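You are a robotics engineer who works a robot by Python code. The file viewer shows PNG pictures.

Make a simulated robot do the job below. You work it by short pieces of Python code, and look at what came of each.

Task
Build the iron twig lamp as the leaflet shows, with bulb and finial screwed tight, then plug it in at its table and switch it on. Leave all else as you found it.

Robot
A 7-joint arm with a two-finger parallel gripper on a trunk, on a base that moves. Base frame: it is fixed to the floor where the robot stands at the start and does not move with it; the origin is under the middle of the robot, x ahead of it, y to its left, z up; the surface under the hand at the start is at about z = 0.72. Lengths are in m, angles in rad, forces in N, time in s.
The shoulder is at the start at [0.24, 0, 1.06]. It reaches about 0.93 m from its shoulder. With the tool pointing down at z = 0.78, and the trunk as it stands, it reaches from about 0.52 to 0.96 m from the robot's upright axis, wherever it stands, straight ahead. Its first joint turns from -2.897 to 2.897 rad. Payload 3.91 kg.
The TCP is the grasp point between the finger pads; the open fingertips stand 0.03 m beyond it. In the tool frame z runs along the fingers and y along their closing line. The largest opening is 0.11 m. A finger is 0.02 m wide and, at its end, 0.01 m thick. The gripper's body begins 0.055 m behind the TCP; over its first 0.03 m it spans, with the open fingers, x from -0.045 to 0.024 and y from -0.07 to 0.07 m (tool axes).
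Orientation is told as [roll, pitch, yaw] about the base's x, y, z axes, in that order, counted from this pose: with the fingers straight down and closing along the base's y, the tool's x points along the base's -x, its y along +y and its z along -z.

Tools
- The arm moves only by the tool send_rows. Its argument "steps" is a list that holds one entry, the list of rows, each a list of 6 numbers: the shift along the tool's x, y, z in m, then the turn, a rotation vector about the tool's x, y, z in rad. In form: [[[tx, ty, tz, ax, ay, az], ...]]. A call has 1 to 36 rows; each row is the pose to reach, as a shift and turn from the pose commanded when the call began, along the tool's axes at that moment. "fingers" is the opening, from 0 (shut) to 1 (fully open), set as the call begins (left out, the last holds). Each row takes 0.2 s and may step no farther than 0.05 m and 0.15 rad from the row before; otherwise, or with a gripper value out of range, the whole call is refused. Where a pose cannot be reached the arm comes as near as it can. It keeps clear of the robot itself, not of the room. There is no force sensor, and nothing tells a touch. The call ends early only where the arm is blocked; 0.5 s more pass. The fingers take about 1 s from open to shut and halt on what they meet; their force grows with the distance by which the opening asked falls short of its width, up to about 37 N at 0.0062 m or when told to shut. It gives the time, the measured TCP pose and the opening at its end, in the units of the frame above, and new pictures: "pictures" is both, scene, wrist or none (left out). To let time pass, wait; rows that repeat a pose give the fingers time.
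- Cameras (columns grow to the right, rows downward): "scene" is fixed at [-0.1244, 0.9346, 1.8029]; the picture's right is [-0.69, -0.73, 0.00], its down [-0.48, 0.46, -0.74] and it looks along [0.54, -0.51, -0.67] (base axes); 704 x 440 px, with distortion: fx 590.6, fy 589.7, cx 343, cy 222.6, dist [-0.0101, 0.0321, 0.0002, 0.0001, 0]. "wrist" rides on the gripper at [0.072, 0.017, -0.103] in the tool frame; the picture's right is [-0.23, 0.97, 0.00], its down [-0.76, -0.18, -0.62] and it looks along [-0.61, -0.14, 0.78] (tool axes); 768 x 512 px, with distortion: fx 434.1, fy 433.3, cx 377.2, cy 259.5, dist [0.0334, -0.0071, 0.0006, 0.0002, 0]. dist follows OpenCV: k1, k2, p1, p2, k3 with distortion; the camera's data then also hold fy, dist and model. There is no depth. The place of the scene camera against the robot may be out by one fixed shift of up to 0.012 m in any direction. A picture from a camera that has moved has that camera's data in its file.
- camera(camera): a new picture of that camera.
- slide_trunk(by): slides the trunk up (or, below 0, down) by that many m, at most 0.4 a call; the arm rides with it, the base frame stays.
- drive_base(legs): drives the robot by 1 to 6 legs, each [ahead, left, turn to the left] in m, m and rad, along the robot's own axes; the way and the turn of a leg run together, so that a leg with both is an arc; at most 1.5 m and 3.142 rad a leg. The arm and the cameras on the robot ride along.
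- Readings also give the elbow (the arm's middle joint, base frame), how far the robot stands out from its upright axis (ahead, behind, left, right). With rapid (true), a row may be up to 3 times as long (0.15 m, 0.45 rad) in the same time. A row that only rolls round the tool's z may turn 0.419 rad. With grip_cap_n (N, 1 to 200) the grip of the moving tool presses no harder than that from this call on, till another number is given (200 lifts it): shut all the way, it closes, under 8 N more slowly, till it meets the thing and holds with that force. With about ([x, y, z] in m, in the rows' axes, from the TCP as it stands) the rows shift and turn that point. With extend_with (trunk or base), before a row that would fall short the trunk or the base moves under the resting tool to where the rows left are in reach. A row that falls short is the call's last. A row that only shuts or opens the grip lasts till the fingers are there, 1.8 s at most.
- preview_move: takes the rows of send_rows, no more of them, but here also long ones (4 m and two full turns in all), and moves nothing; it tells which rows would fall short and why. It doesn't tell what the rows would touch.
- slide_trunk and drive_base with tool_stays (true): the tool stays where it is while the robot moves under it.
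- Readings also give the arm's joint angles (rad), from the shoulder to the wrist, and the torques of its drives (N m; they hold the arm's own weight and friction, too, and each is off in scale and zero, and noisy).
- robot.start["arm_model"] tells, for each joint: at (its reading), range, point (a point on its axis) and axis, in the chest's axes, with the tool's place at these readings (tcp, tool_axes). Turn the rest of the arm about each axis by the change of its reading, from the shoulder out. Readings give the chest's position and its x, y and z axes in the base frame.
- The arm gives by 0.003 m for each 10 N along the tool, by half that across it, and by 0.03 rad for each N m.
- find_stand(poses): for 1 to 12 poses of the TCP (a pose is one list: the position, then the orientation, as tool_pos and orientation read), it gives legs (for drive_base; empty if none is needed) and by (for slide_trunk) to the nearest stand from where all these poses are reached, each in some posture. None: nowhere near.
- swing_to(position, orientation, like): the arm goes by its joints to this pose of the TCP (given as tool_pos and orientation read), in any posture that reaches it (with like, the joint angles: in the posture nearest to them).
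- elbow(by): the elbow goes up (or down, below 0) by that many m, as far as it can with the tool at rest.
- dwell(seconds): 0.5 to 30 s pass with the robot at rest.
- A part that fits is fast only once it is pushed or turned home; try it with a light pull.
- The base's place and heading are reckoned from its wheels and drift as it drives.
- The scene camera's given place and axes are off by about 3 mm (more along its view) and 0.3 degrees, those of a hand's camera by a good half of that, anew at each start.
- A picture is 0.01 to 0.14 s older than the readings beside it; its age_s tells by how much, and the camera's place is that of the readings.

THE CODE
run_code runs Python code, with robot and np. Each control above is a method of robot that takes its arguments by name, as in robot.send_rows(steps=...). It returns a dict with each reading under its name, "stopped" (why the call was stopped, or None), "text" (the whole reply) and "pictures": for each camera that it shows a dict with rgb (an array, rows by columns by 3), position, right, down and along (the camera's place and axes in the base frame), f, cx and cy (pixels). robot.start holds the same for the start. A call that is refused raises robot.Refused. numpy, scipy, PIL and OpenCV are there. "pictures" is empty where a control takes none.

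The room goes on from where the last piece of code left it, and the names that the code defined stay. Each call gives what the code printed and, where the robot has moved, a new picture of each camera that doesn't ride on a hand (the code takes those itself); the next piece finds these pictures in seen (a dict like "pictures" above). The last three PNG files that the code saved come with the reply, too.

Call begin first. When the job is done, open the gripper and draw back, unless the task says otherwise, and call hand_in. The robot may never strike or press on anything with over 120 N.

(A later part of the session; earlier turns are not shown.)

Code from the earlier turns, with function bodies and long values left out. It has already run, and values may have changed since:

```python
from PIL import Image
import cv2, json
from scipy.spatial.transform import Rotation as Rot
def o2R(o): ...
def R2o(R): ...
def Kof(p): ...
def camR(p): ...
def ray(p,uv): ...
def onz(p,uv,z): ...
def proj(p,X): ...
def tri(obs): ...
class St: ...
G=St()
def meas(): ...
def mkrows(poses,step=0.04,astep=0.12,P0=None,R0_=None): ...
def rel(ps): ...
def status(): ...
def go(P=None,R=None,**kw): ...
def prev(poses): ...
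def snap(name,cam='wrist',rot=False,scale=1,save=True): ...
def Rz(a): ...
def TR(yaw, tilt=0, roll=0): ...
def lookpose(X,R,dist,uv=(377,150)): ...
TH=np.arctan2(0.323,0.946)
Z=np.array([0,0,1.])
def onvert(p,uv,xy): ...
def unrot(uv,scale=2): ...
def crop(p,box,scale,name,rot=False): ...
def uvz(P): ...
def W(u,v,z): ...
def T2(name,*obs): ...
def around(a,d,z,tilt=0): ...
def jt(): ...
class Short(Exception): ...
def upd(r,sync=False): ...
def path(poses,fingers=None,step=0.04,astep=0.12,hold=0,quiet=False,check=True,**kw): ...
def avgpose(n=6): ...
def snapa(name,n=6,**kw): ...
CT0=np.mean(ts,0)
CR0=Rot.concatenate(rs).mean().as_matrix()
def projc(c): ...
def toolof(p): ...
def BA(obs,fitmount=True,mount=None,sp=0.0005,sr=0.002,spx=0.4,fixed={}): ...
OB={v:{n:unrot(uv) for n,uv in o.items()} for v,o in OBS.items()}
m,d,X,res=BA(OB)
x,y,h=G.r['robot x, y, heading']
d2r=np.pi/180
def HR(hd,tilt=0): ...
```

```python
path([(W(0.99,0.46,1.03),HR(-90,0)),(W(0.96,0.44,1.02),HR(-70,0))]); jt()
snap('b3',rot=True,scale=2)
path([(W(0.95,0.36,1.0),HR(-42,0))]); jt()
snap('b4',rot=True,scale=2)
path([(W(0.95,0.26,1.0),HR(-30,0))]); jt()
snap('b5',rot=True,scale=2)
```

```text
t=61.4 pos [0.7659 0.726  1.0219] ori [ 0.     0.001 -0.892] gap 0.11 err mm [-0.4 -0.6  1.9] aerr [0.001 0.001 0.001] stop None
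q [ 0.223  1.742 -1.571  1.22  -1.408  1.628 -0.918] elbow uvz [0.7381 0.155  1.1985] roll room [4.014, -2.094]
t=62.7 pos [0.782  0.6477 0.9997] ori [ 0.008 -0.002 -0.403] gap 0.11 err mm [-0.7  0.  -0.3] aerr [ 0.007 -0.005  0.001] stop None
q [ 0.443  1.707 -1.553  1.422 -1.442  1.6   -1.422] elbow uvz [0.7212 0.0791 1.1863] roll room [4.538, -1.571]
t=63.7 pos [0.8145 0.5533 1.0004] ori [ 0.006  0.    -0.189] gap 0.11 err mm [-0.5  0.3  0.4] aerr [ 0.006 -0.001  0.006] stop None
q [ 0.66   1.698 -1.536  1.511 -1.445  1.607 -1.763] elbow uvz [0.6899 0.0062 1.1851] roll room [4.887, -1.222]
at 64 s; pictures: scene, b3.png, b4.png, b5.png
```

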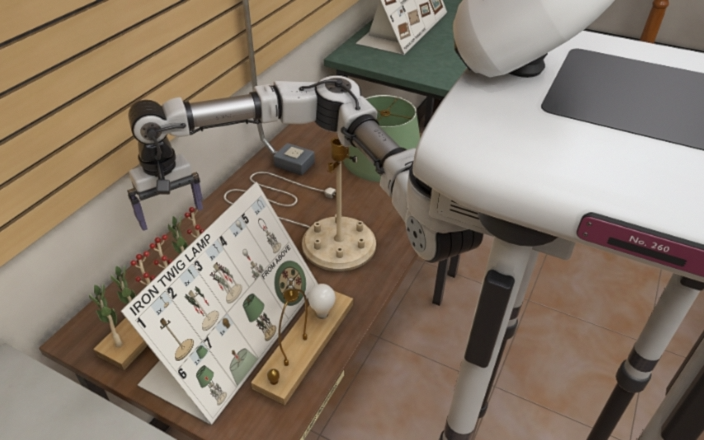

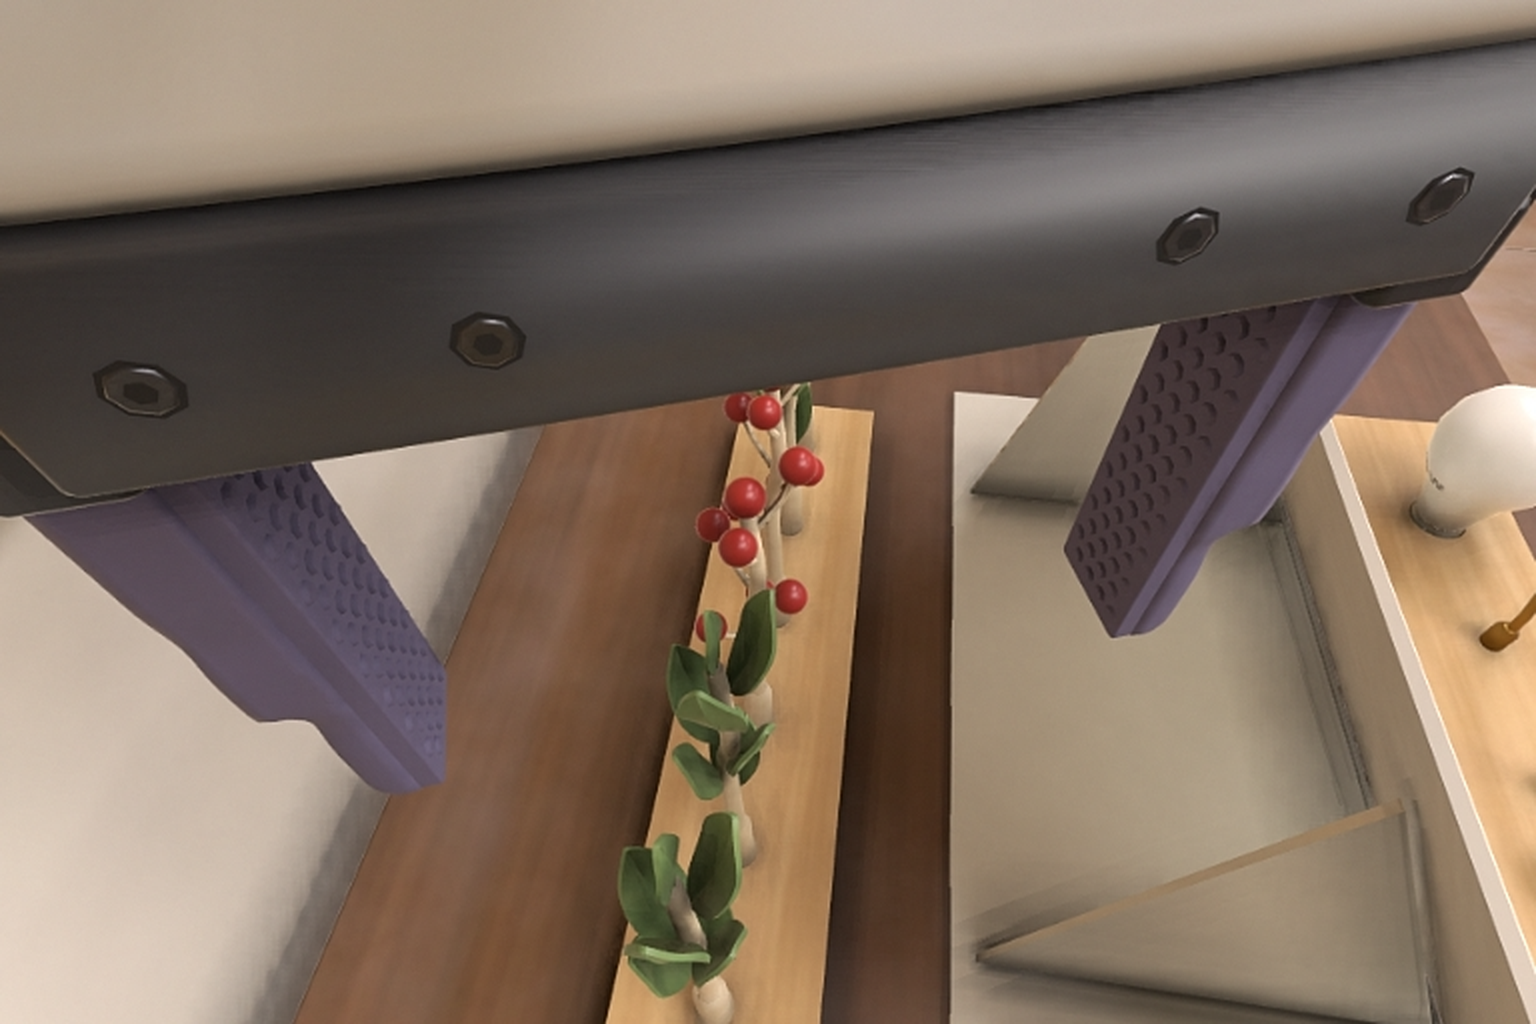

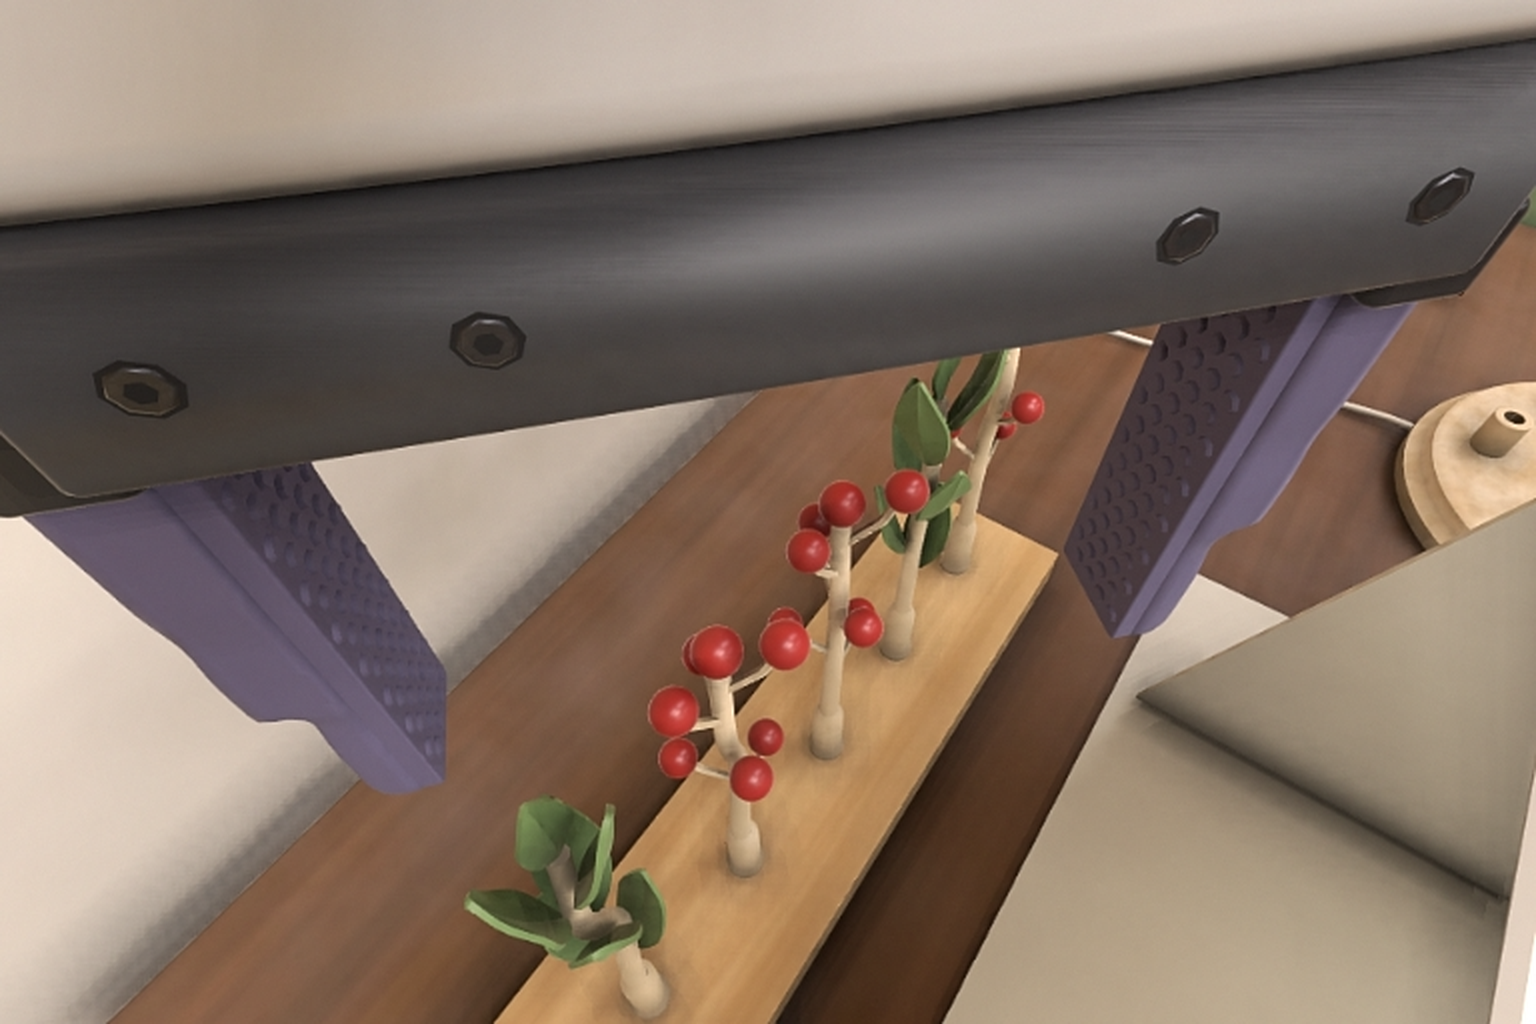

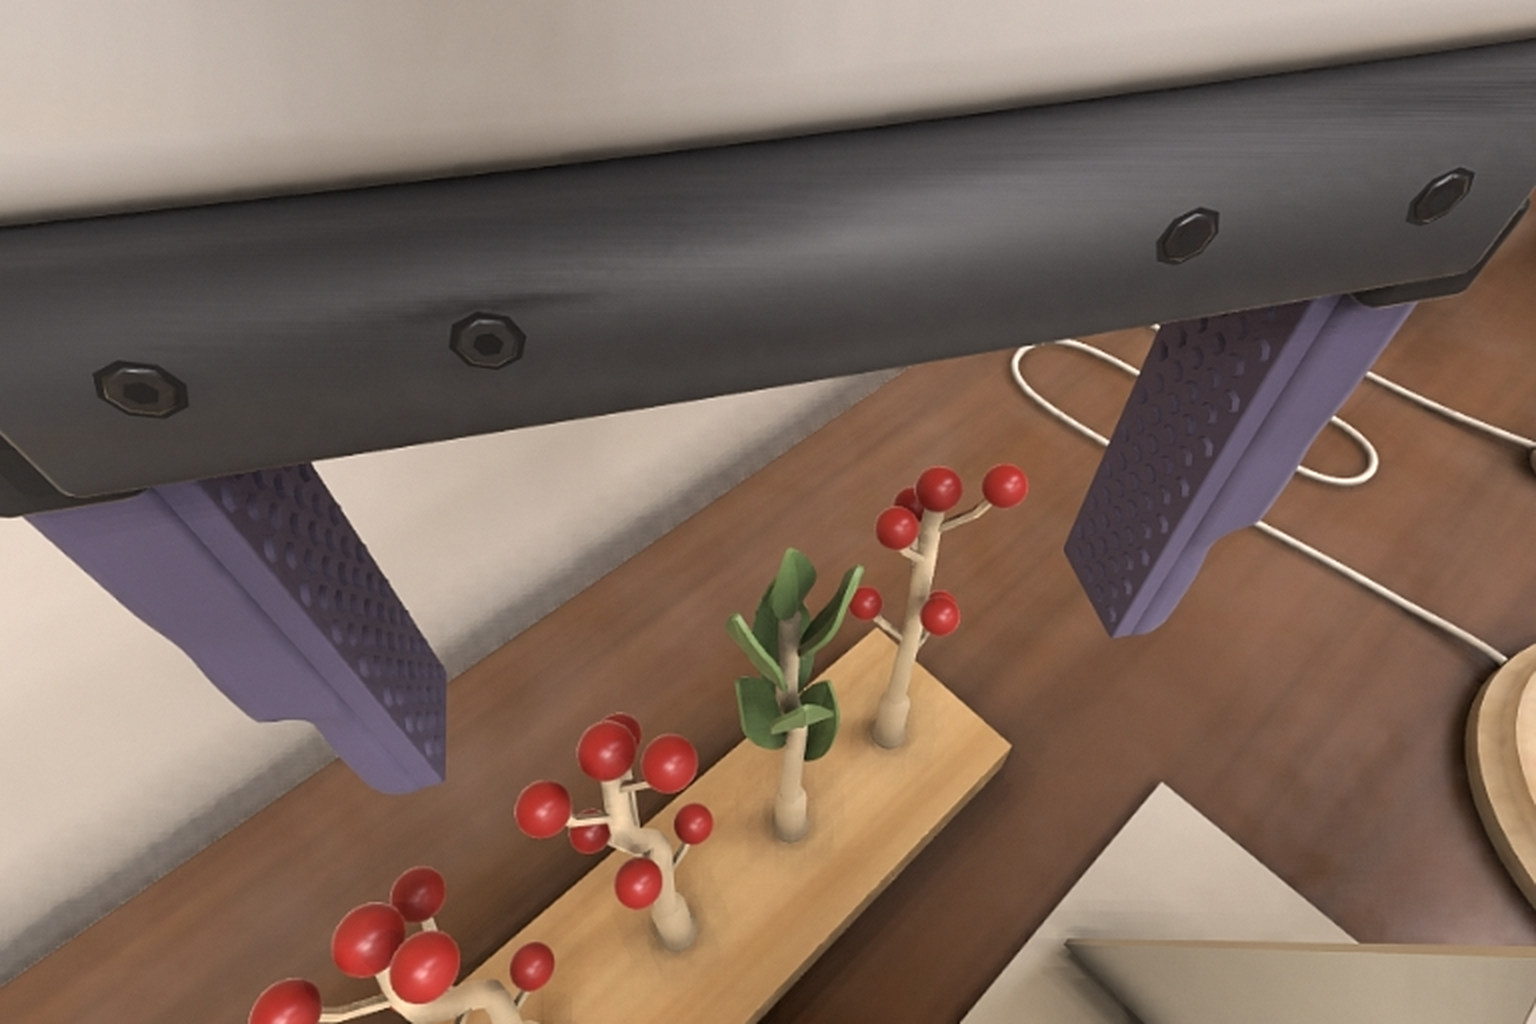

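```python
def pre(n,d): return {n+k:v for k,v in d.items()}
OB2=dict(
b0={**pre('6',dict(T=(812,543),A=(764,554),B=(783,506),C=(865,611),D=(751,630),E=(839,651),F=(829,750))),'rfr':(750,956),'rbr':(941,867)},
b1={**pre('6',dict(T=(562,711),A=(483,670),B=(623,661),C=(594,818),E=(666,821),F=(571,869))),**pre('4',dict(T=(881,435),A=(823,399),B=(915,406),C=(891,532),D=(850,479),E=(912,573),F=(830,615))),**pre('3',dict(C=(998,429),D=(951,391),E=(1005,479),F=(928,520))),'rfr':(510,902),'5T':(738,493),'5A':(668,471)},
b2={**pre('3',dict(T=(529,487),B=(580,516),C=(500,561),D=(611,545),E=(568,651),F=(548,606))),**pre('4',dict(C=(369,484),D=(482,475),E=(444,576))),'2T':(683,518),'1T':(888,625),'2A':(697,460),'1A':(900,558)},
b3={**pre('3',dict(T=(745,498),A=(797,466),B=(738,547),C=(713,525),D=(790,596))),'4B':(765,412),'4C':(738,408),'rfr':(873,411),'2T':(710,611),'1T':(668,833),'2A':(772,590),'1A':(733,813)},
b4={**pre('3',dict(T=(717,652),A=(785,644),B=(673,710),D=(751,778),E=(678,758),F=(765,737))),**pre('4',dict(T=(842,504),A=(907,491),B=(808,551),D=(863,626))),'6D':(1027,408),'rfr':(1059,553),'2T':(552,796),'2A':(611,804)},
b5={**pre('6',dict(T=(939,489),A=(1005,485),B=(897,528),D=(940,615),E=(865,603))),**pre('4',dict(T=(606,750),A=(670,763),B=(543,810),D=(639,883),F=(693,824))),**pre('3',dict(T=(368,939),A=(425,967),C=(418,894),F=(532,966))),'rfr':(1011,745),'rbr':(877,627),'5T':(792,548),'5A':(861,566)})
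OB2={v:{n:unrot(uv) for n,uv in o.items()} for v,o in OB2.items()}
m2,d2,X2,res=BA({**OB,**OB2})
print('mount',m2,G.basd[:6])
for v in d2: print(v,d2[v],np.abs(res[v]).max().round(2))
for n in X2: print(n,uvz(X2[n]))
```

```text
mount [ 0.0005  0.0008 -0.0004 -0.001  -0.0055  0.0012] [0.0006 0.0004 0.0019 0.0007 0.0014 0.0021]
a0 [ 0.0003 -0.0002  0.0002  0.0009 -0.0019 -0.0007] 0.37
a1 [-0.     -0.0002 -0.0003 -0.0004  0.0007 -0.0011] 0.49
a2 [ 0.0002 -0.0006 -0.     -0.0017 -0.0006 -0.0019] 0.32
a3 [-0.0002  0.0005 -0.0003  0.0013  0.0008  0.0012] 0.73
a4 [ 0.0002  0.0005 -0.0003  0.0002 -0.0003  0.0006] 0.94
a5 [-0.0001 -0.0005  0.001  -0.001  -0.0003 -0.0008] 1.39
a6 [-0.0004  0.      0.0003 -0.0015  0.0011  0.0001] 0.45
a7 [ 0.0005 -0.0001 -0.0004 -0.0009  0.0017  0.    ] 0.51
a8 [-0.0004  0.0007 -0.0002  0.0022  0.      0.0003] 0.7
b0 [ 0.     -0.0001 -0.0001  0.0003  0.0005  0.0001] 0.44
b1 [-0.0002  0.0003  0.0003 -0.0013  0.0008 -0.001 ] 0.5
b2 [ 0.0007 -0.0008 -0.0017  0.0052  0.002  -0.0009] 1.33
b3 [ 0.0001 -0.      0.0004  0.0008 -0.0007  0.0013] 2.13
b4 [-0.0009  0.0011  0.0006 -0.0005 -0.0031  0.0017] 1.62
b5 [ 0.0002 -0.0005  0.0006 -0.0013  0.      0.0003] 0.43
1A [0.9697 0.4502 0.9375]
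1T [0.9837 0.4545 0.9315]
2A [0.9694 0.3918 0.9371]
2T [0.9835 0.3963 0.9307]
3A [0.9684 0.3346 0.919 ]
3B [0.9842 0.3598 0.9079]
3C [0.9981 0.3333 0.8826]
3D [0.9687 0.3512 0.8692]
3E [0.9984 0.3511 0.8422]
3F [0.9835 0.3252 0.8286]
3T [0.9846 0.3417 0.9097]
4A [0.9679 0.2758 0.9192]
4B [0.9835 0.3014 0.9078]
4C [0.9976 0.2751 0.8823]
4D [0.9682 0.2925 0.8691]
4E [0.998  0.2926 0.8417]
4F [0.9829 0.2667 0.8288]
4T [0.9843 0.2832 0.9097]
5A [0.9678 0.2171 0.9374]
5T [0.9838 0.2244 0.9353]
6A [0.9673 0.1583 0.9192]
6B [0.9829 0.1838 0.9075]
6C [0.9968 0.1575 0.8826]
6D [0.9674 0.175  0.8692]
6E [0.9971 0.1752 0.8422]
6F [0.9819 0.1496 0.8291]
6T [0.9834 0.1653 0.9095]
B [ 0.7842 -0.0614  0.7684]
BL [ 0.7522 -0.0058  0.7688]
BR [ 0.7513 -0.1168  0.7686]
F [ 0.6558 -0.06    0.768 ]
FL [ 0.6886 -0.0051  0.7682]
FR [ 0.6873 -0.1159  0.7679]
cL [ 0.7205 -0.0225  1.0081]
cR [ 0.7197 -0.0993  1.0079]
rbr [1.0213 0.1317 0.7457]
rfr [0.9424 0.1318 0.7445]
so [ 0.7202 -0.0607  1.0441]
at 64 s; pictures: none, as the robot has not moved
```

```python
MOUNT=m2.copy()
CT=CT0+MOUNT[:3]; CR=Rot.from_rotvec(MOUNT[3:]).as_matrix()@CR0
def mkcam(p,P,R):
    q=dict(p); Rc=R@CR; q['position']=P+R@CT; q['right'],q['down'],q['along']=Rc.T; q['TP']=P;q['TRm']=R; return q
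def cam(name,d=None):
    p=G.pics[name]; P,R=toolof(p)
    if d is not None: P=P+d[:3]; R=Rot.from_rotvec(d[3:]).as_matrix()@R
    return mkcam(p,P,R)
CB={v:cam(v,d2[v]) for v in d2}
TW={i:W(0.9822+(6-i)*0.00044,0.1664+(6-i)*0.05873,0.745) for i in range(1,7)}
for v,i in (('b5',5),('b4',4),('b1',4),('b1',3),('b5',6)):
    dd=uvz(TW[i]-CB[v]['position']); print(v,i,np.degrees(np.arctan2(dd[1],dd[0])))
def toolpx(x): return projc((np.atleast_2d(x)-CT)@CR)
for phi in (8,10,12,14,16):
    f=phi*d2r
    print(phi,[toolpx(np.array([x0,0,0])+L*np.array([np.sin(f),0,np.cos(f)]))[0].round(0) for x0 in (-0.003,-0.008) for L in (0.155,0.175)])
def overlay(q,pts,name,box=None,scale=4,lines=[],rot=True,col=(0,255,255)):
    im=q['rgb']
    if box is None:
        uv=proj(q,np.array(pts)); c=uv.mean(0); h=max(30,np.abs(uv-c).max()+25); box=(int(c[0]-h),int(c[1]-h),int(c[0]+h),int(c[1]+h))
    I=np.array(Image.fromarray(im).crop(box).resize(((box[2]-box[0])*scale,(box[3]-box[1])*scale),Image.BICUBIC))
    tf=lambda uv:(((uv-np.array(box[:2])+.5)*scale-.5)*16).astype(np.int32)
    if len(pts):
        for u in tf(proj(q,np.array(pts))): cv2.circle(I,tuple(map(int,u)),24,col,-1,cv2.LINE_AA,4)
    for L in lines: cv2.polylines(I,[tf(proj(q,np.array(L)))],False,col,1,cv2.LINE_AA,4)
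    if rot: I=I[::-1,::-1]
    if name: Image.fromarray(I).save(name+'.png')
    return I
def circ(c,r,n=40,ax=Z):
    a=np.linspace(0,2*np.pi,n); e1=np.cross(ax,[0.3,1,0.1]);e1/=np.linalg.norm(e1);e2=np.cross(ax,e1)
    return c+r*(np.outer(np.cos(a),e1)+np.outer(np.sin(a),e2))
def tile(ims,name,cols=3):
    h=max(i.shape[0] for i in ims);w=max(i.shape[1] for i in ims);rows=(len(ims)+cols-1)//cols
    T=np.zeros((rows*h,min(cols,len(ims))*w,3),np.uint8)
    for k,i in enumerate(ims): T[k//cols*h:k//cols*h+i.shape[0],k%cols*w:k%cols*w+i.shape[1]]=i
    Image.fromarray(T).save(name+'.png')
ims=[]
for v,i in (('b0',5),('b1',5),('b4',5),('b5',5),('b2',2),('b2',1)):
    c=TW[i]; ims.append(overlay(CB[v],[c,c+Z*0.03],None,scale=7,lines=[circ(c,0.0075),circ(c+Z*0.03,0.0075)]))
tile(ims,'c1')
```

```text
b5 5 -43.806771871643754
b4 4 -60.889349997916064
b1 4 122.9102347649826
b1 3 114.87757698274312
b5 6 -58.6279258667866
8 [array([367.,  43.]), array([366.,  29.]), array([369.,  52.]), array([368.,  38.])]
10 [array([364.,  32.]), array([364.,  18.]), array([367.,  42.]), array([366.,  27.])]
12 [array([362.,  22.]), array([361.,   6.]), array([364.,  32.]), array([363.,  16.])]
14 [array([359.,  11.]), array([358.,  -6.]), array([362.,  21.]), array([360.,   4.])]
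16 [array([356.,  -1.]), array([355., -19.]), array([359.,  11.]), array([357.,  -8.])]
at 64 s; pictures: c1.png
```

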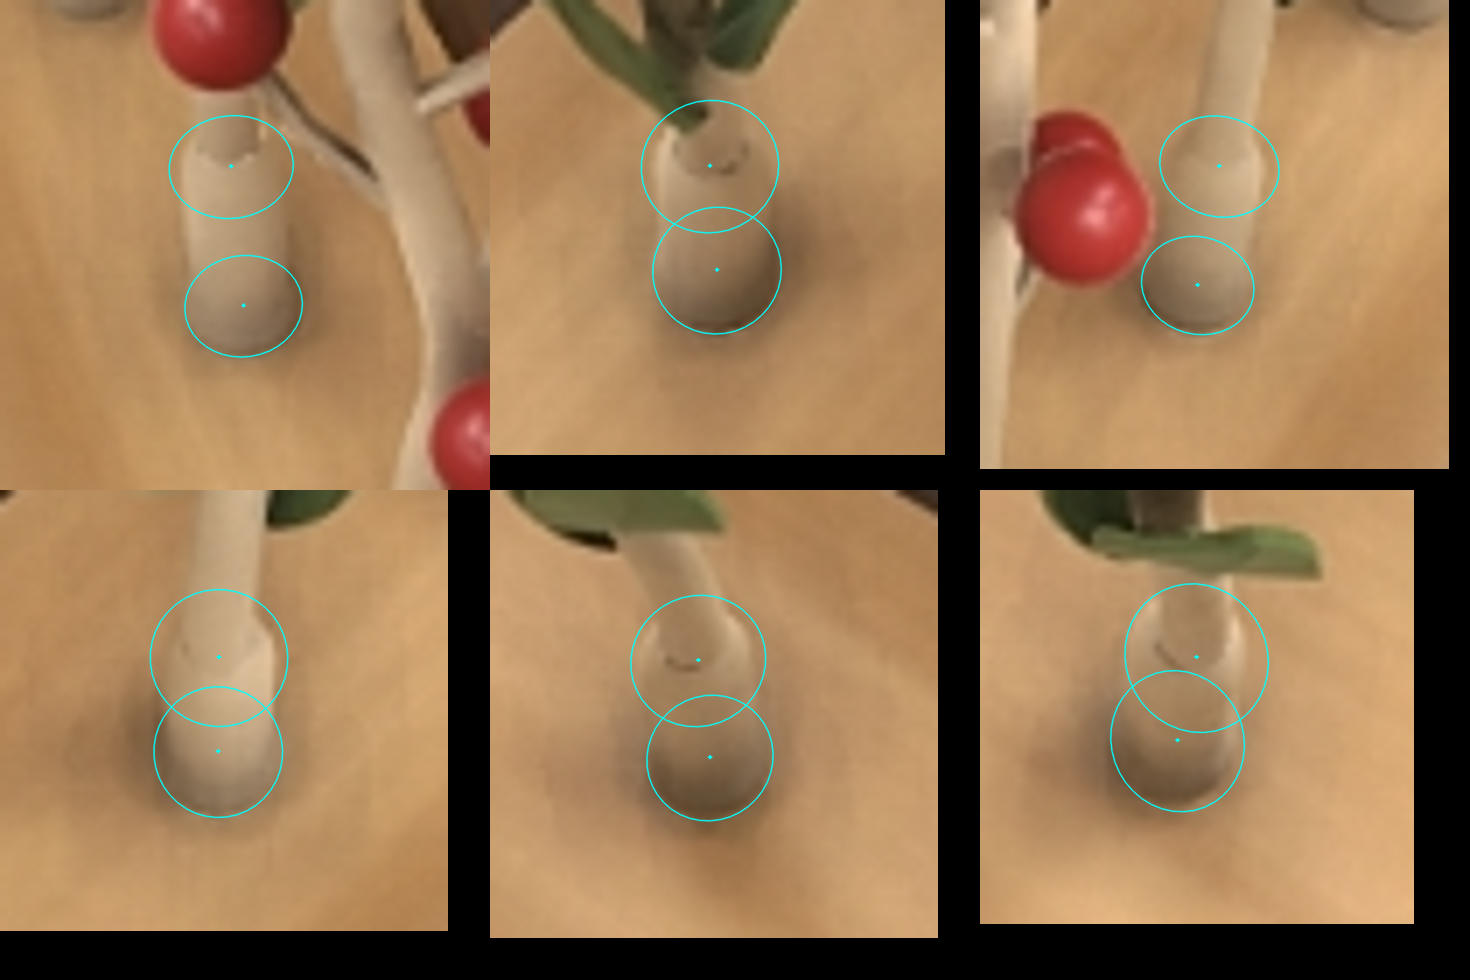

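```python
BIAS=np.array([0.0018,-0.0007,-0.0003])
def truepose(p=None):
    if p is None: p=robot.camera(camera='wrist')['pictures']['wrist']
    Pc,Rc=toolof(p); Pm,Rm=meas()
    return 0.6*Pc+0.4*(Pm+BIAS), Rot.from_rotvec(0.4*Rot.from_matrix(Rm@Rc.T).as_rotvec()).as_matrix()@Rc
def resync():
    G.P,G.R=truepose()
def grippose(i,hd,phi,z,x0):
    R=HR(hd,phi); P=TW[i].copy(); P[2]=z
    return P-R@np.array([x0,0,0]),R
P,R=grippose(5,-60,11,0.90,-0.004)
go(P+Z*0.085,R,fingers=0.6,hold=3); resync()
go(P+Z*0.085,R,hold=1); jt()
Pt,Rt=truepose(); print((Pt-G.P)*1000,Rot.from_matrix(Rt@G.R.T).as_rotvec())
snap('g0',rot=True,scale=2)
go(P+Z*0.04,R,step=0.015)
snap('g1',rot=True,scale=2)
```

```text
t=65.4 pos [0.8541 0.5332 0.9845] ori [ 0.003 -0.19  -0.714] gap 0.0655 err mm [-0.1  0.1  0.3] aerr [ 0.004 -0.     0.005] stop None
t=65.9 pos [0.8517 0.5346 0.9847] ori [ 0.003 -0.19  -0.724] gap 0.0655 err mm [-2.5  1.5  0.5] aerr [ 0.004 -0.    -0.005] stop None
q [ 0.627  1.724 -1.623  1.468 -1.595  1.593 -1.25 ] elbow uvz [0.6921 0.0184 1.1912] roll room [4.189, -1.745]
[-0.6717  0.7973  0.3073] [ 0.0027 -0.0006 -0.0055]
t=66.9 pos [0.853  0.5337 0.939 ] ori [ 0.    -0.191 -0.722] gap 0.0655 err mm [-1.2  0.6 -0.2] aerr [ 0.001  0.001 -0.004] stop None
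at 67 s; pictures: scene, g0.png, g1.png
```

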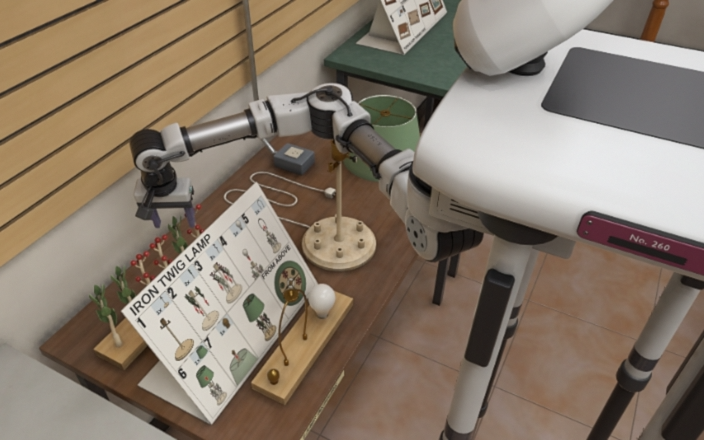

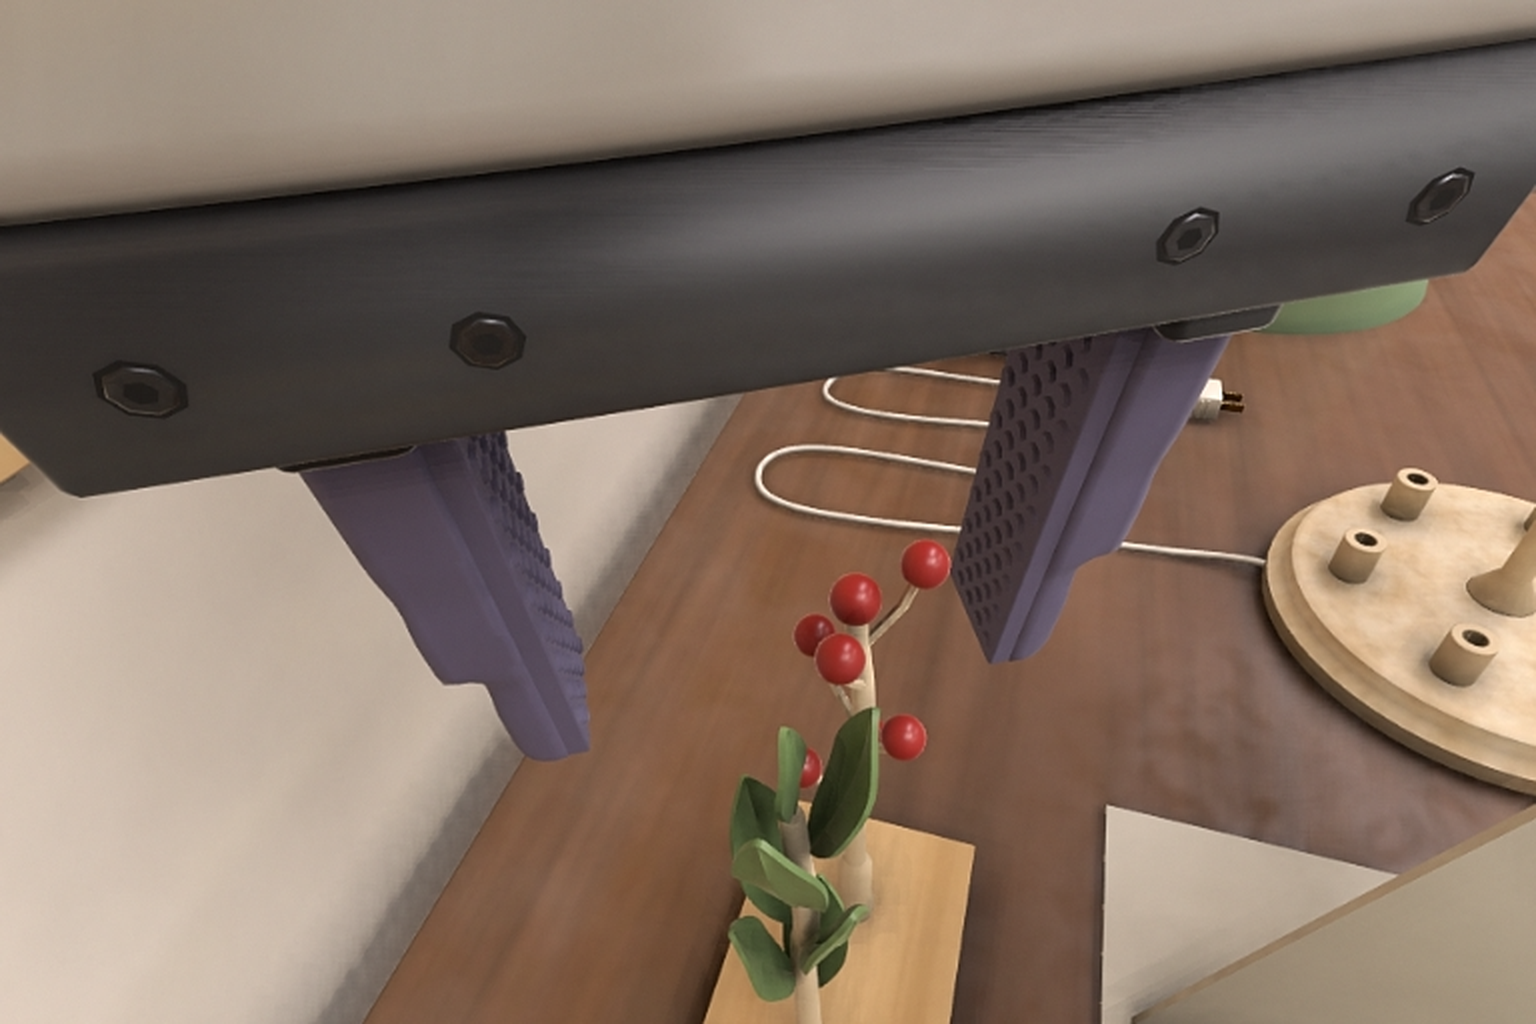

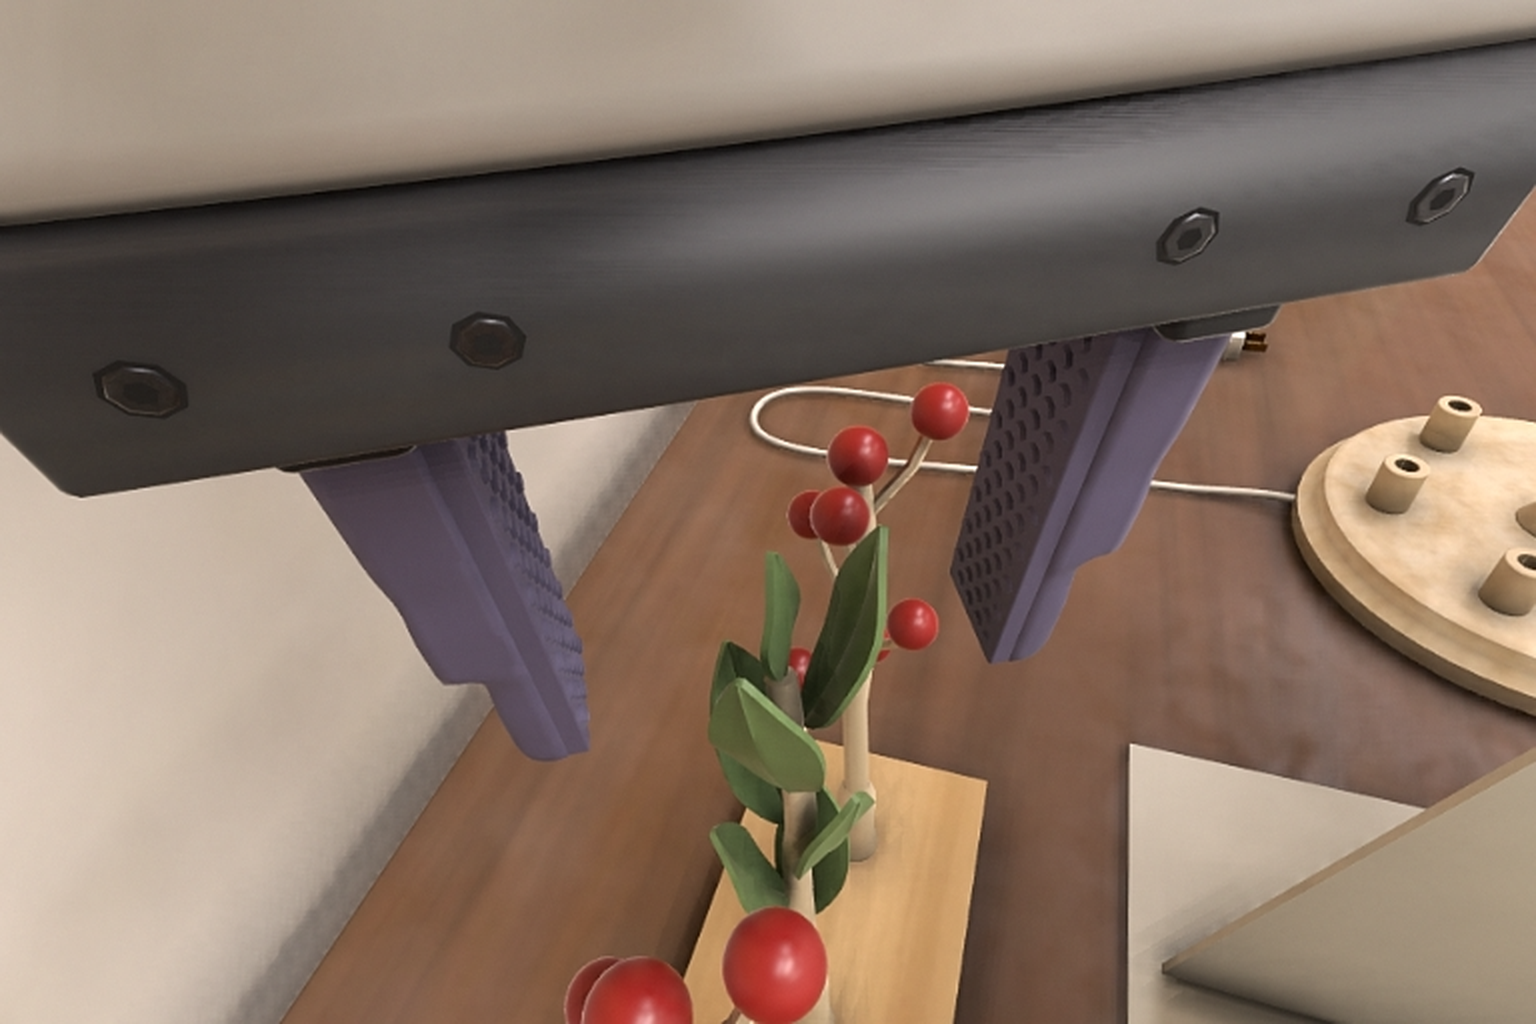

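```python
go(P,R,step=0.012)
def grip(gap,cap=None,n=3):
    kw={} if cap is None else dict(grip_cap_n=cap)
    r=upd(robot.send_rows(steps=[[[0,0,0,0,0,0]]*n],fingers=float(np.clip(gap/0.11,0,1)),**kw)); print('gap asked',gap,'got',r['finger_gap'],r['stopped']); return r
def view(name,box=(234,0,534,320),scale=2):
    p=snap(name,save=False); return np.array(Image.fromarray(p['rgb']).crop(box).rotate(180).resize(((box[2]-box[0])*scale,(box[3]-box[1])*scale),Image.BICUBIC))
ims=[view('g2')]
for k,g in enumerate((0.046,0.038,0.031)):
    grip(g,cap=3); ims.append(view('g2_%d'%k))
tile(ims,'c1',2)
```

```text
t=68.1 pos [0.8517 0.5347 0.8981] ori [ 0.    -0.191 -0.722] gap 0.0655 err mm [-2.5  1.6 -1.1] aerr [ 0.001  0.001 -0.004] stop None
gap asked 0.046 got 0.0455 None
gap asked 0.038 got 0.0373 None
gap asked 0.031 got 0.0306 None
at 75 s; pictures: scene, c1.png
```

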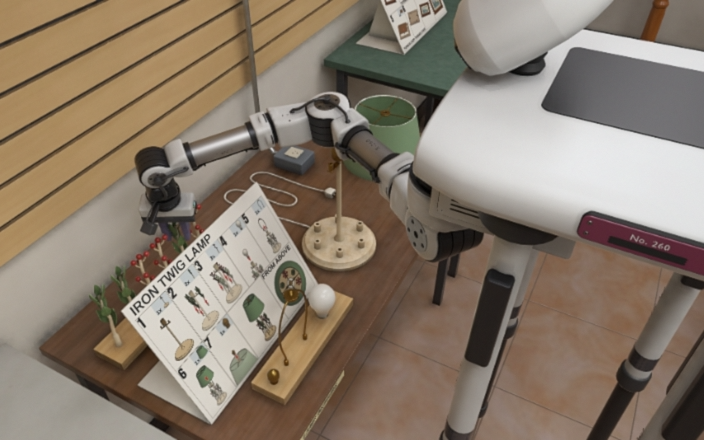

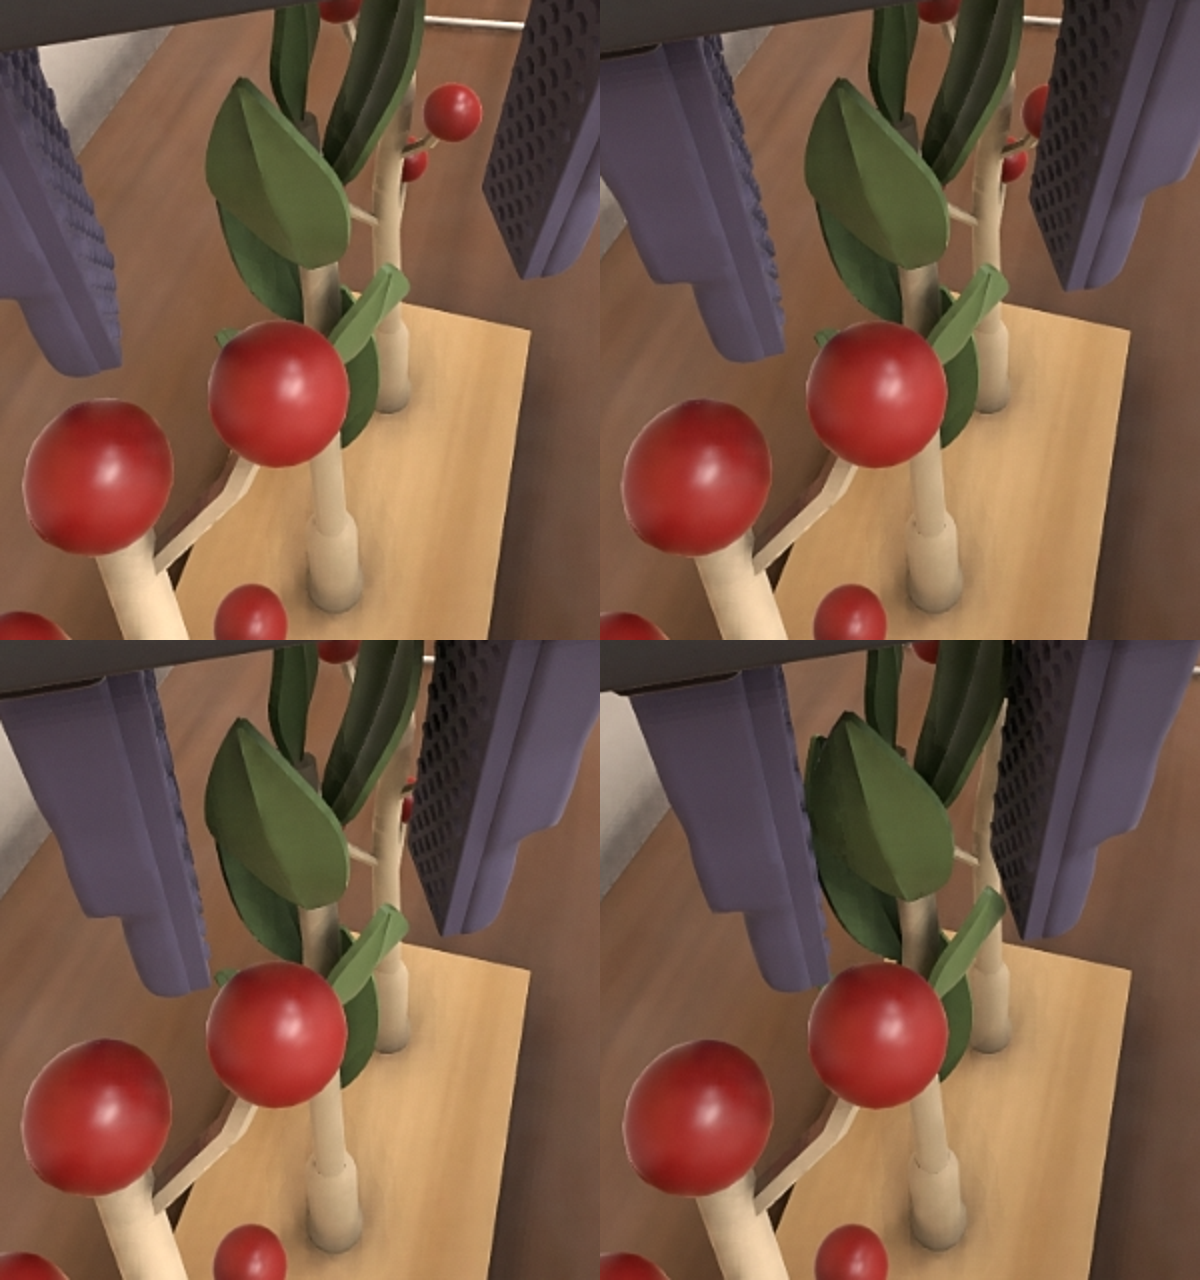

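```python
ims=[]
for k,g in enumerate((0.027,0.023,0.019,0.014)):
    grip(g,cap=3); ims.append(view('g3_%d'%k))
tile(ims,'c1',2); status()
```

```text
gap asked 0.027 got 0.0302 None
gap asked 0.023 got 0.0302 None
gap asked 0.019 got 0.0302 None
gap asked 0.014 got 0.0302 None
t=78.3 pos [0.8524 0.5348 0.8985] ori [ 0.005 -0.188 -0.724] gap 0.0302 err mm [-1.8  1.7 -0.7] aerr [ 0.006 -0.    -0.005] stop None
at 78 s; pictures: scene, c1.png
```

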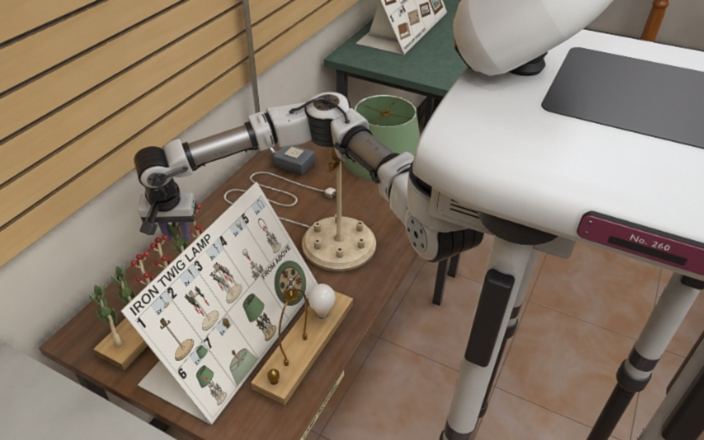

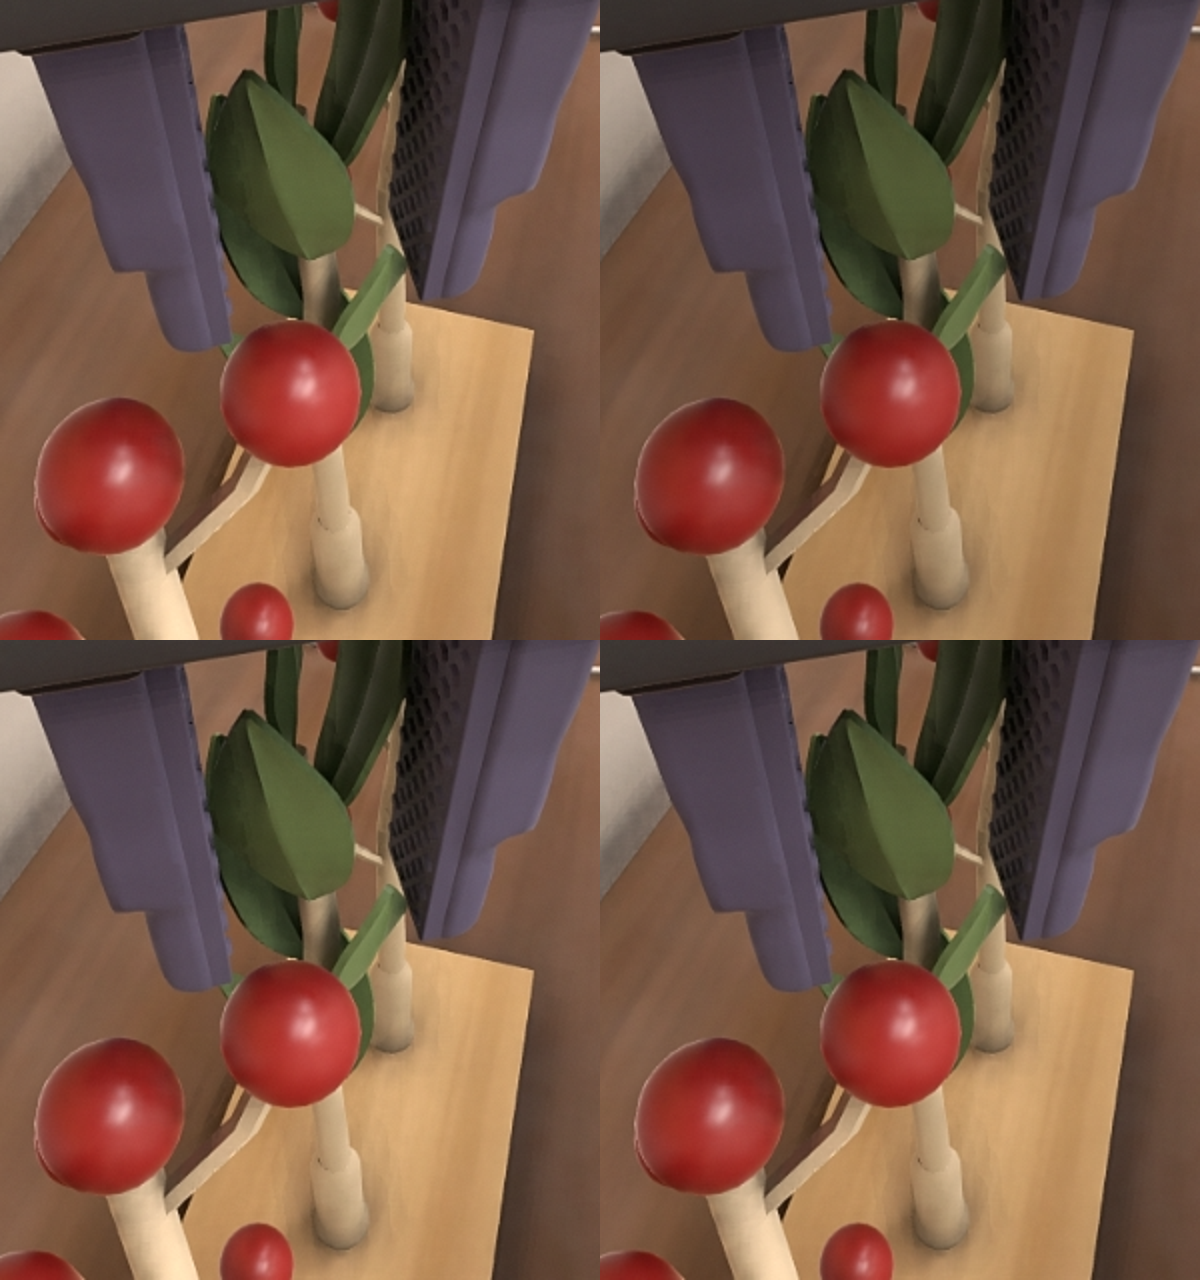

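```python
ims=[]
grip(0,cap=10,n=5); ims.append(view('g4_0')); status()
grip(0,cap=20,n=5); ims.append(view('g4_1')); status()
go(P+Z*0.005,R,step=0.003,hold=2); ims.append(view('g4_2'))
go(P+Z*0.011,R,step=0.003,hold=2); ims.append(view('g4_3'))
tile(ims,'c1',2)
```

```text
gap asked 0 got 0.0297 None
t=79.9 pos [0.8519 0.5343 0.8984] ori [ 0.009 -0.189 -0.725] gap 0.0297 err mm [-2.3  1.2 -0.8] aerr [ 0.009 -0.004 -0.005] stop None
gap asked 0 got 0.0296 None
t=81.0 pos [0.8523 0.5347 0.8984] ori [ 0.005 -0.191 -0.722] gap 0.0296 err mm [-1.9  1.6 -0.8] aerr [ 0.004 -0.002 -0.003] stop None
t=81.9 pos [0.8536 0.5332 0.9042] ori [ 0.002 -0.189 -0.723] gap 0.0296 err mm [-0.6  0.1 -0. ] aerr [ 0.003  0.001 -0.004] stop None
t=82.9 pos [0.8532 0.5329 0.9091] ori [ 0.004 -0.185 -0.722] gap 0.0296 err mm [-1.  -0.2 -1.1] aerr [ 0.008  0.003 -0.003] stop None
at 83 s; pictures: scene, c1.png
```

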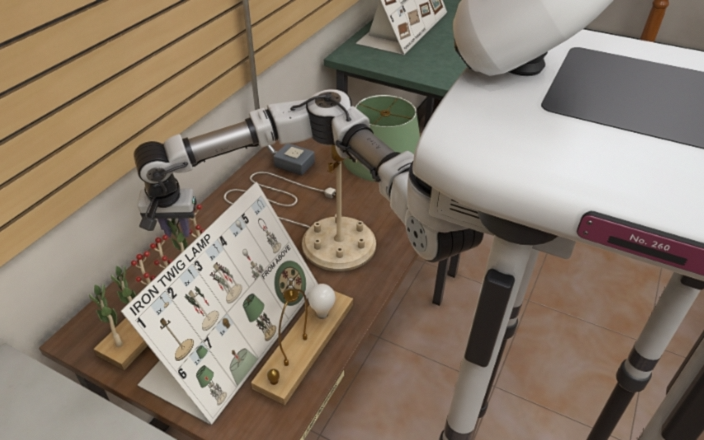

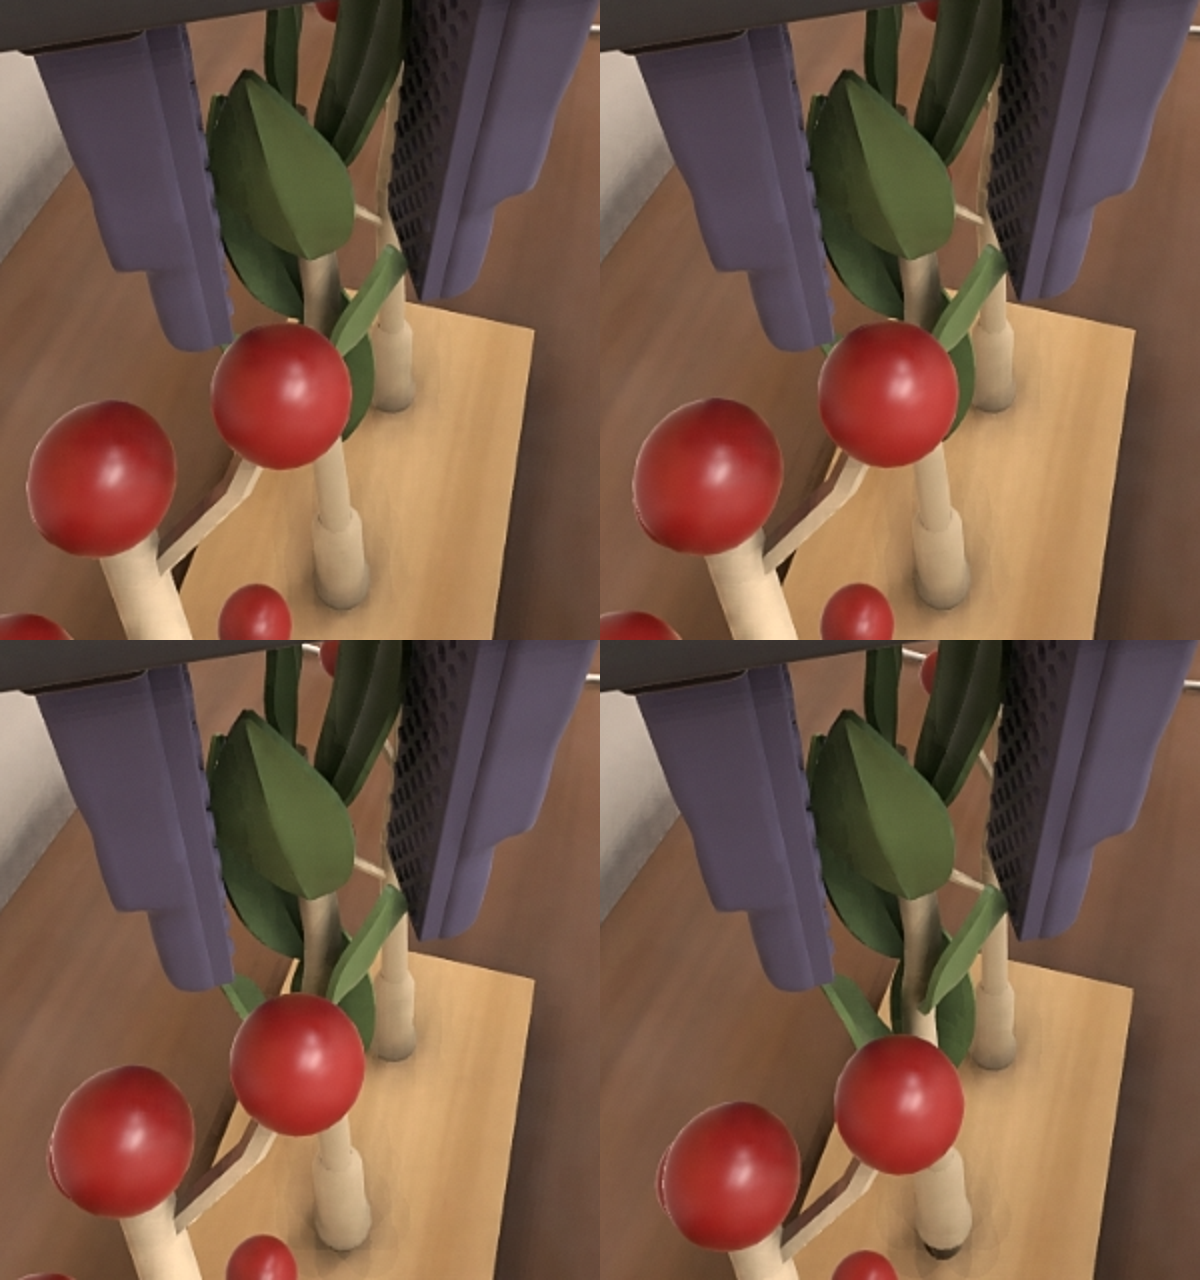

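```python
ims=[]
for k,h in enumerate((0.018,0.026,0.04,0.08)):
    go(P+Z*h,R,step=0.006,hold=2); ims.append(view('g5_%d'%k))
tile(ims,'c1',2)
```

```text
t=83.8 pos [0.8526 0.5335 0.9171] ori [-0.003 -0.189 -0.722] gap 0.0296 err mm [-1.6  0.4 -0.1] aerr [-0.     0.004 -0.004] stop None
t=84.7 pos [0.8526 0.533  0.9244] ori [-0.003 -0.19  -0.722] gap 0.0296 err mm [-1.6 -0.1 -0.8] aerr [-0.001  0.003 -0.004] stop None
t=85.8 pos [0.8524 0.5342 0.9382] ori [-0.003 -0.19  -0.722] gap 0.0296 err mm [-1.8  1.1 -1. ] aerr [-0.001  0.003 -0.004] stop None
t=87.7 pos [0.8517 0.5333 0.9786] ori [-0.003 -0.189 -0.722] gap 0.0296 err mm [-2.5  0.2 -0.6] aerr [-0.     0.004 -0.004] stop None
at 88 s; pictures: scene, c1.png
```

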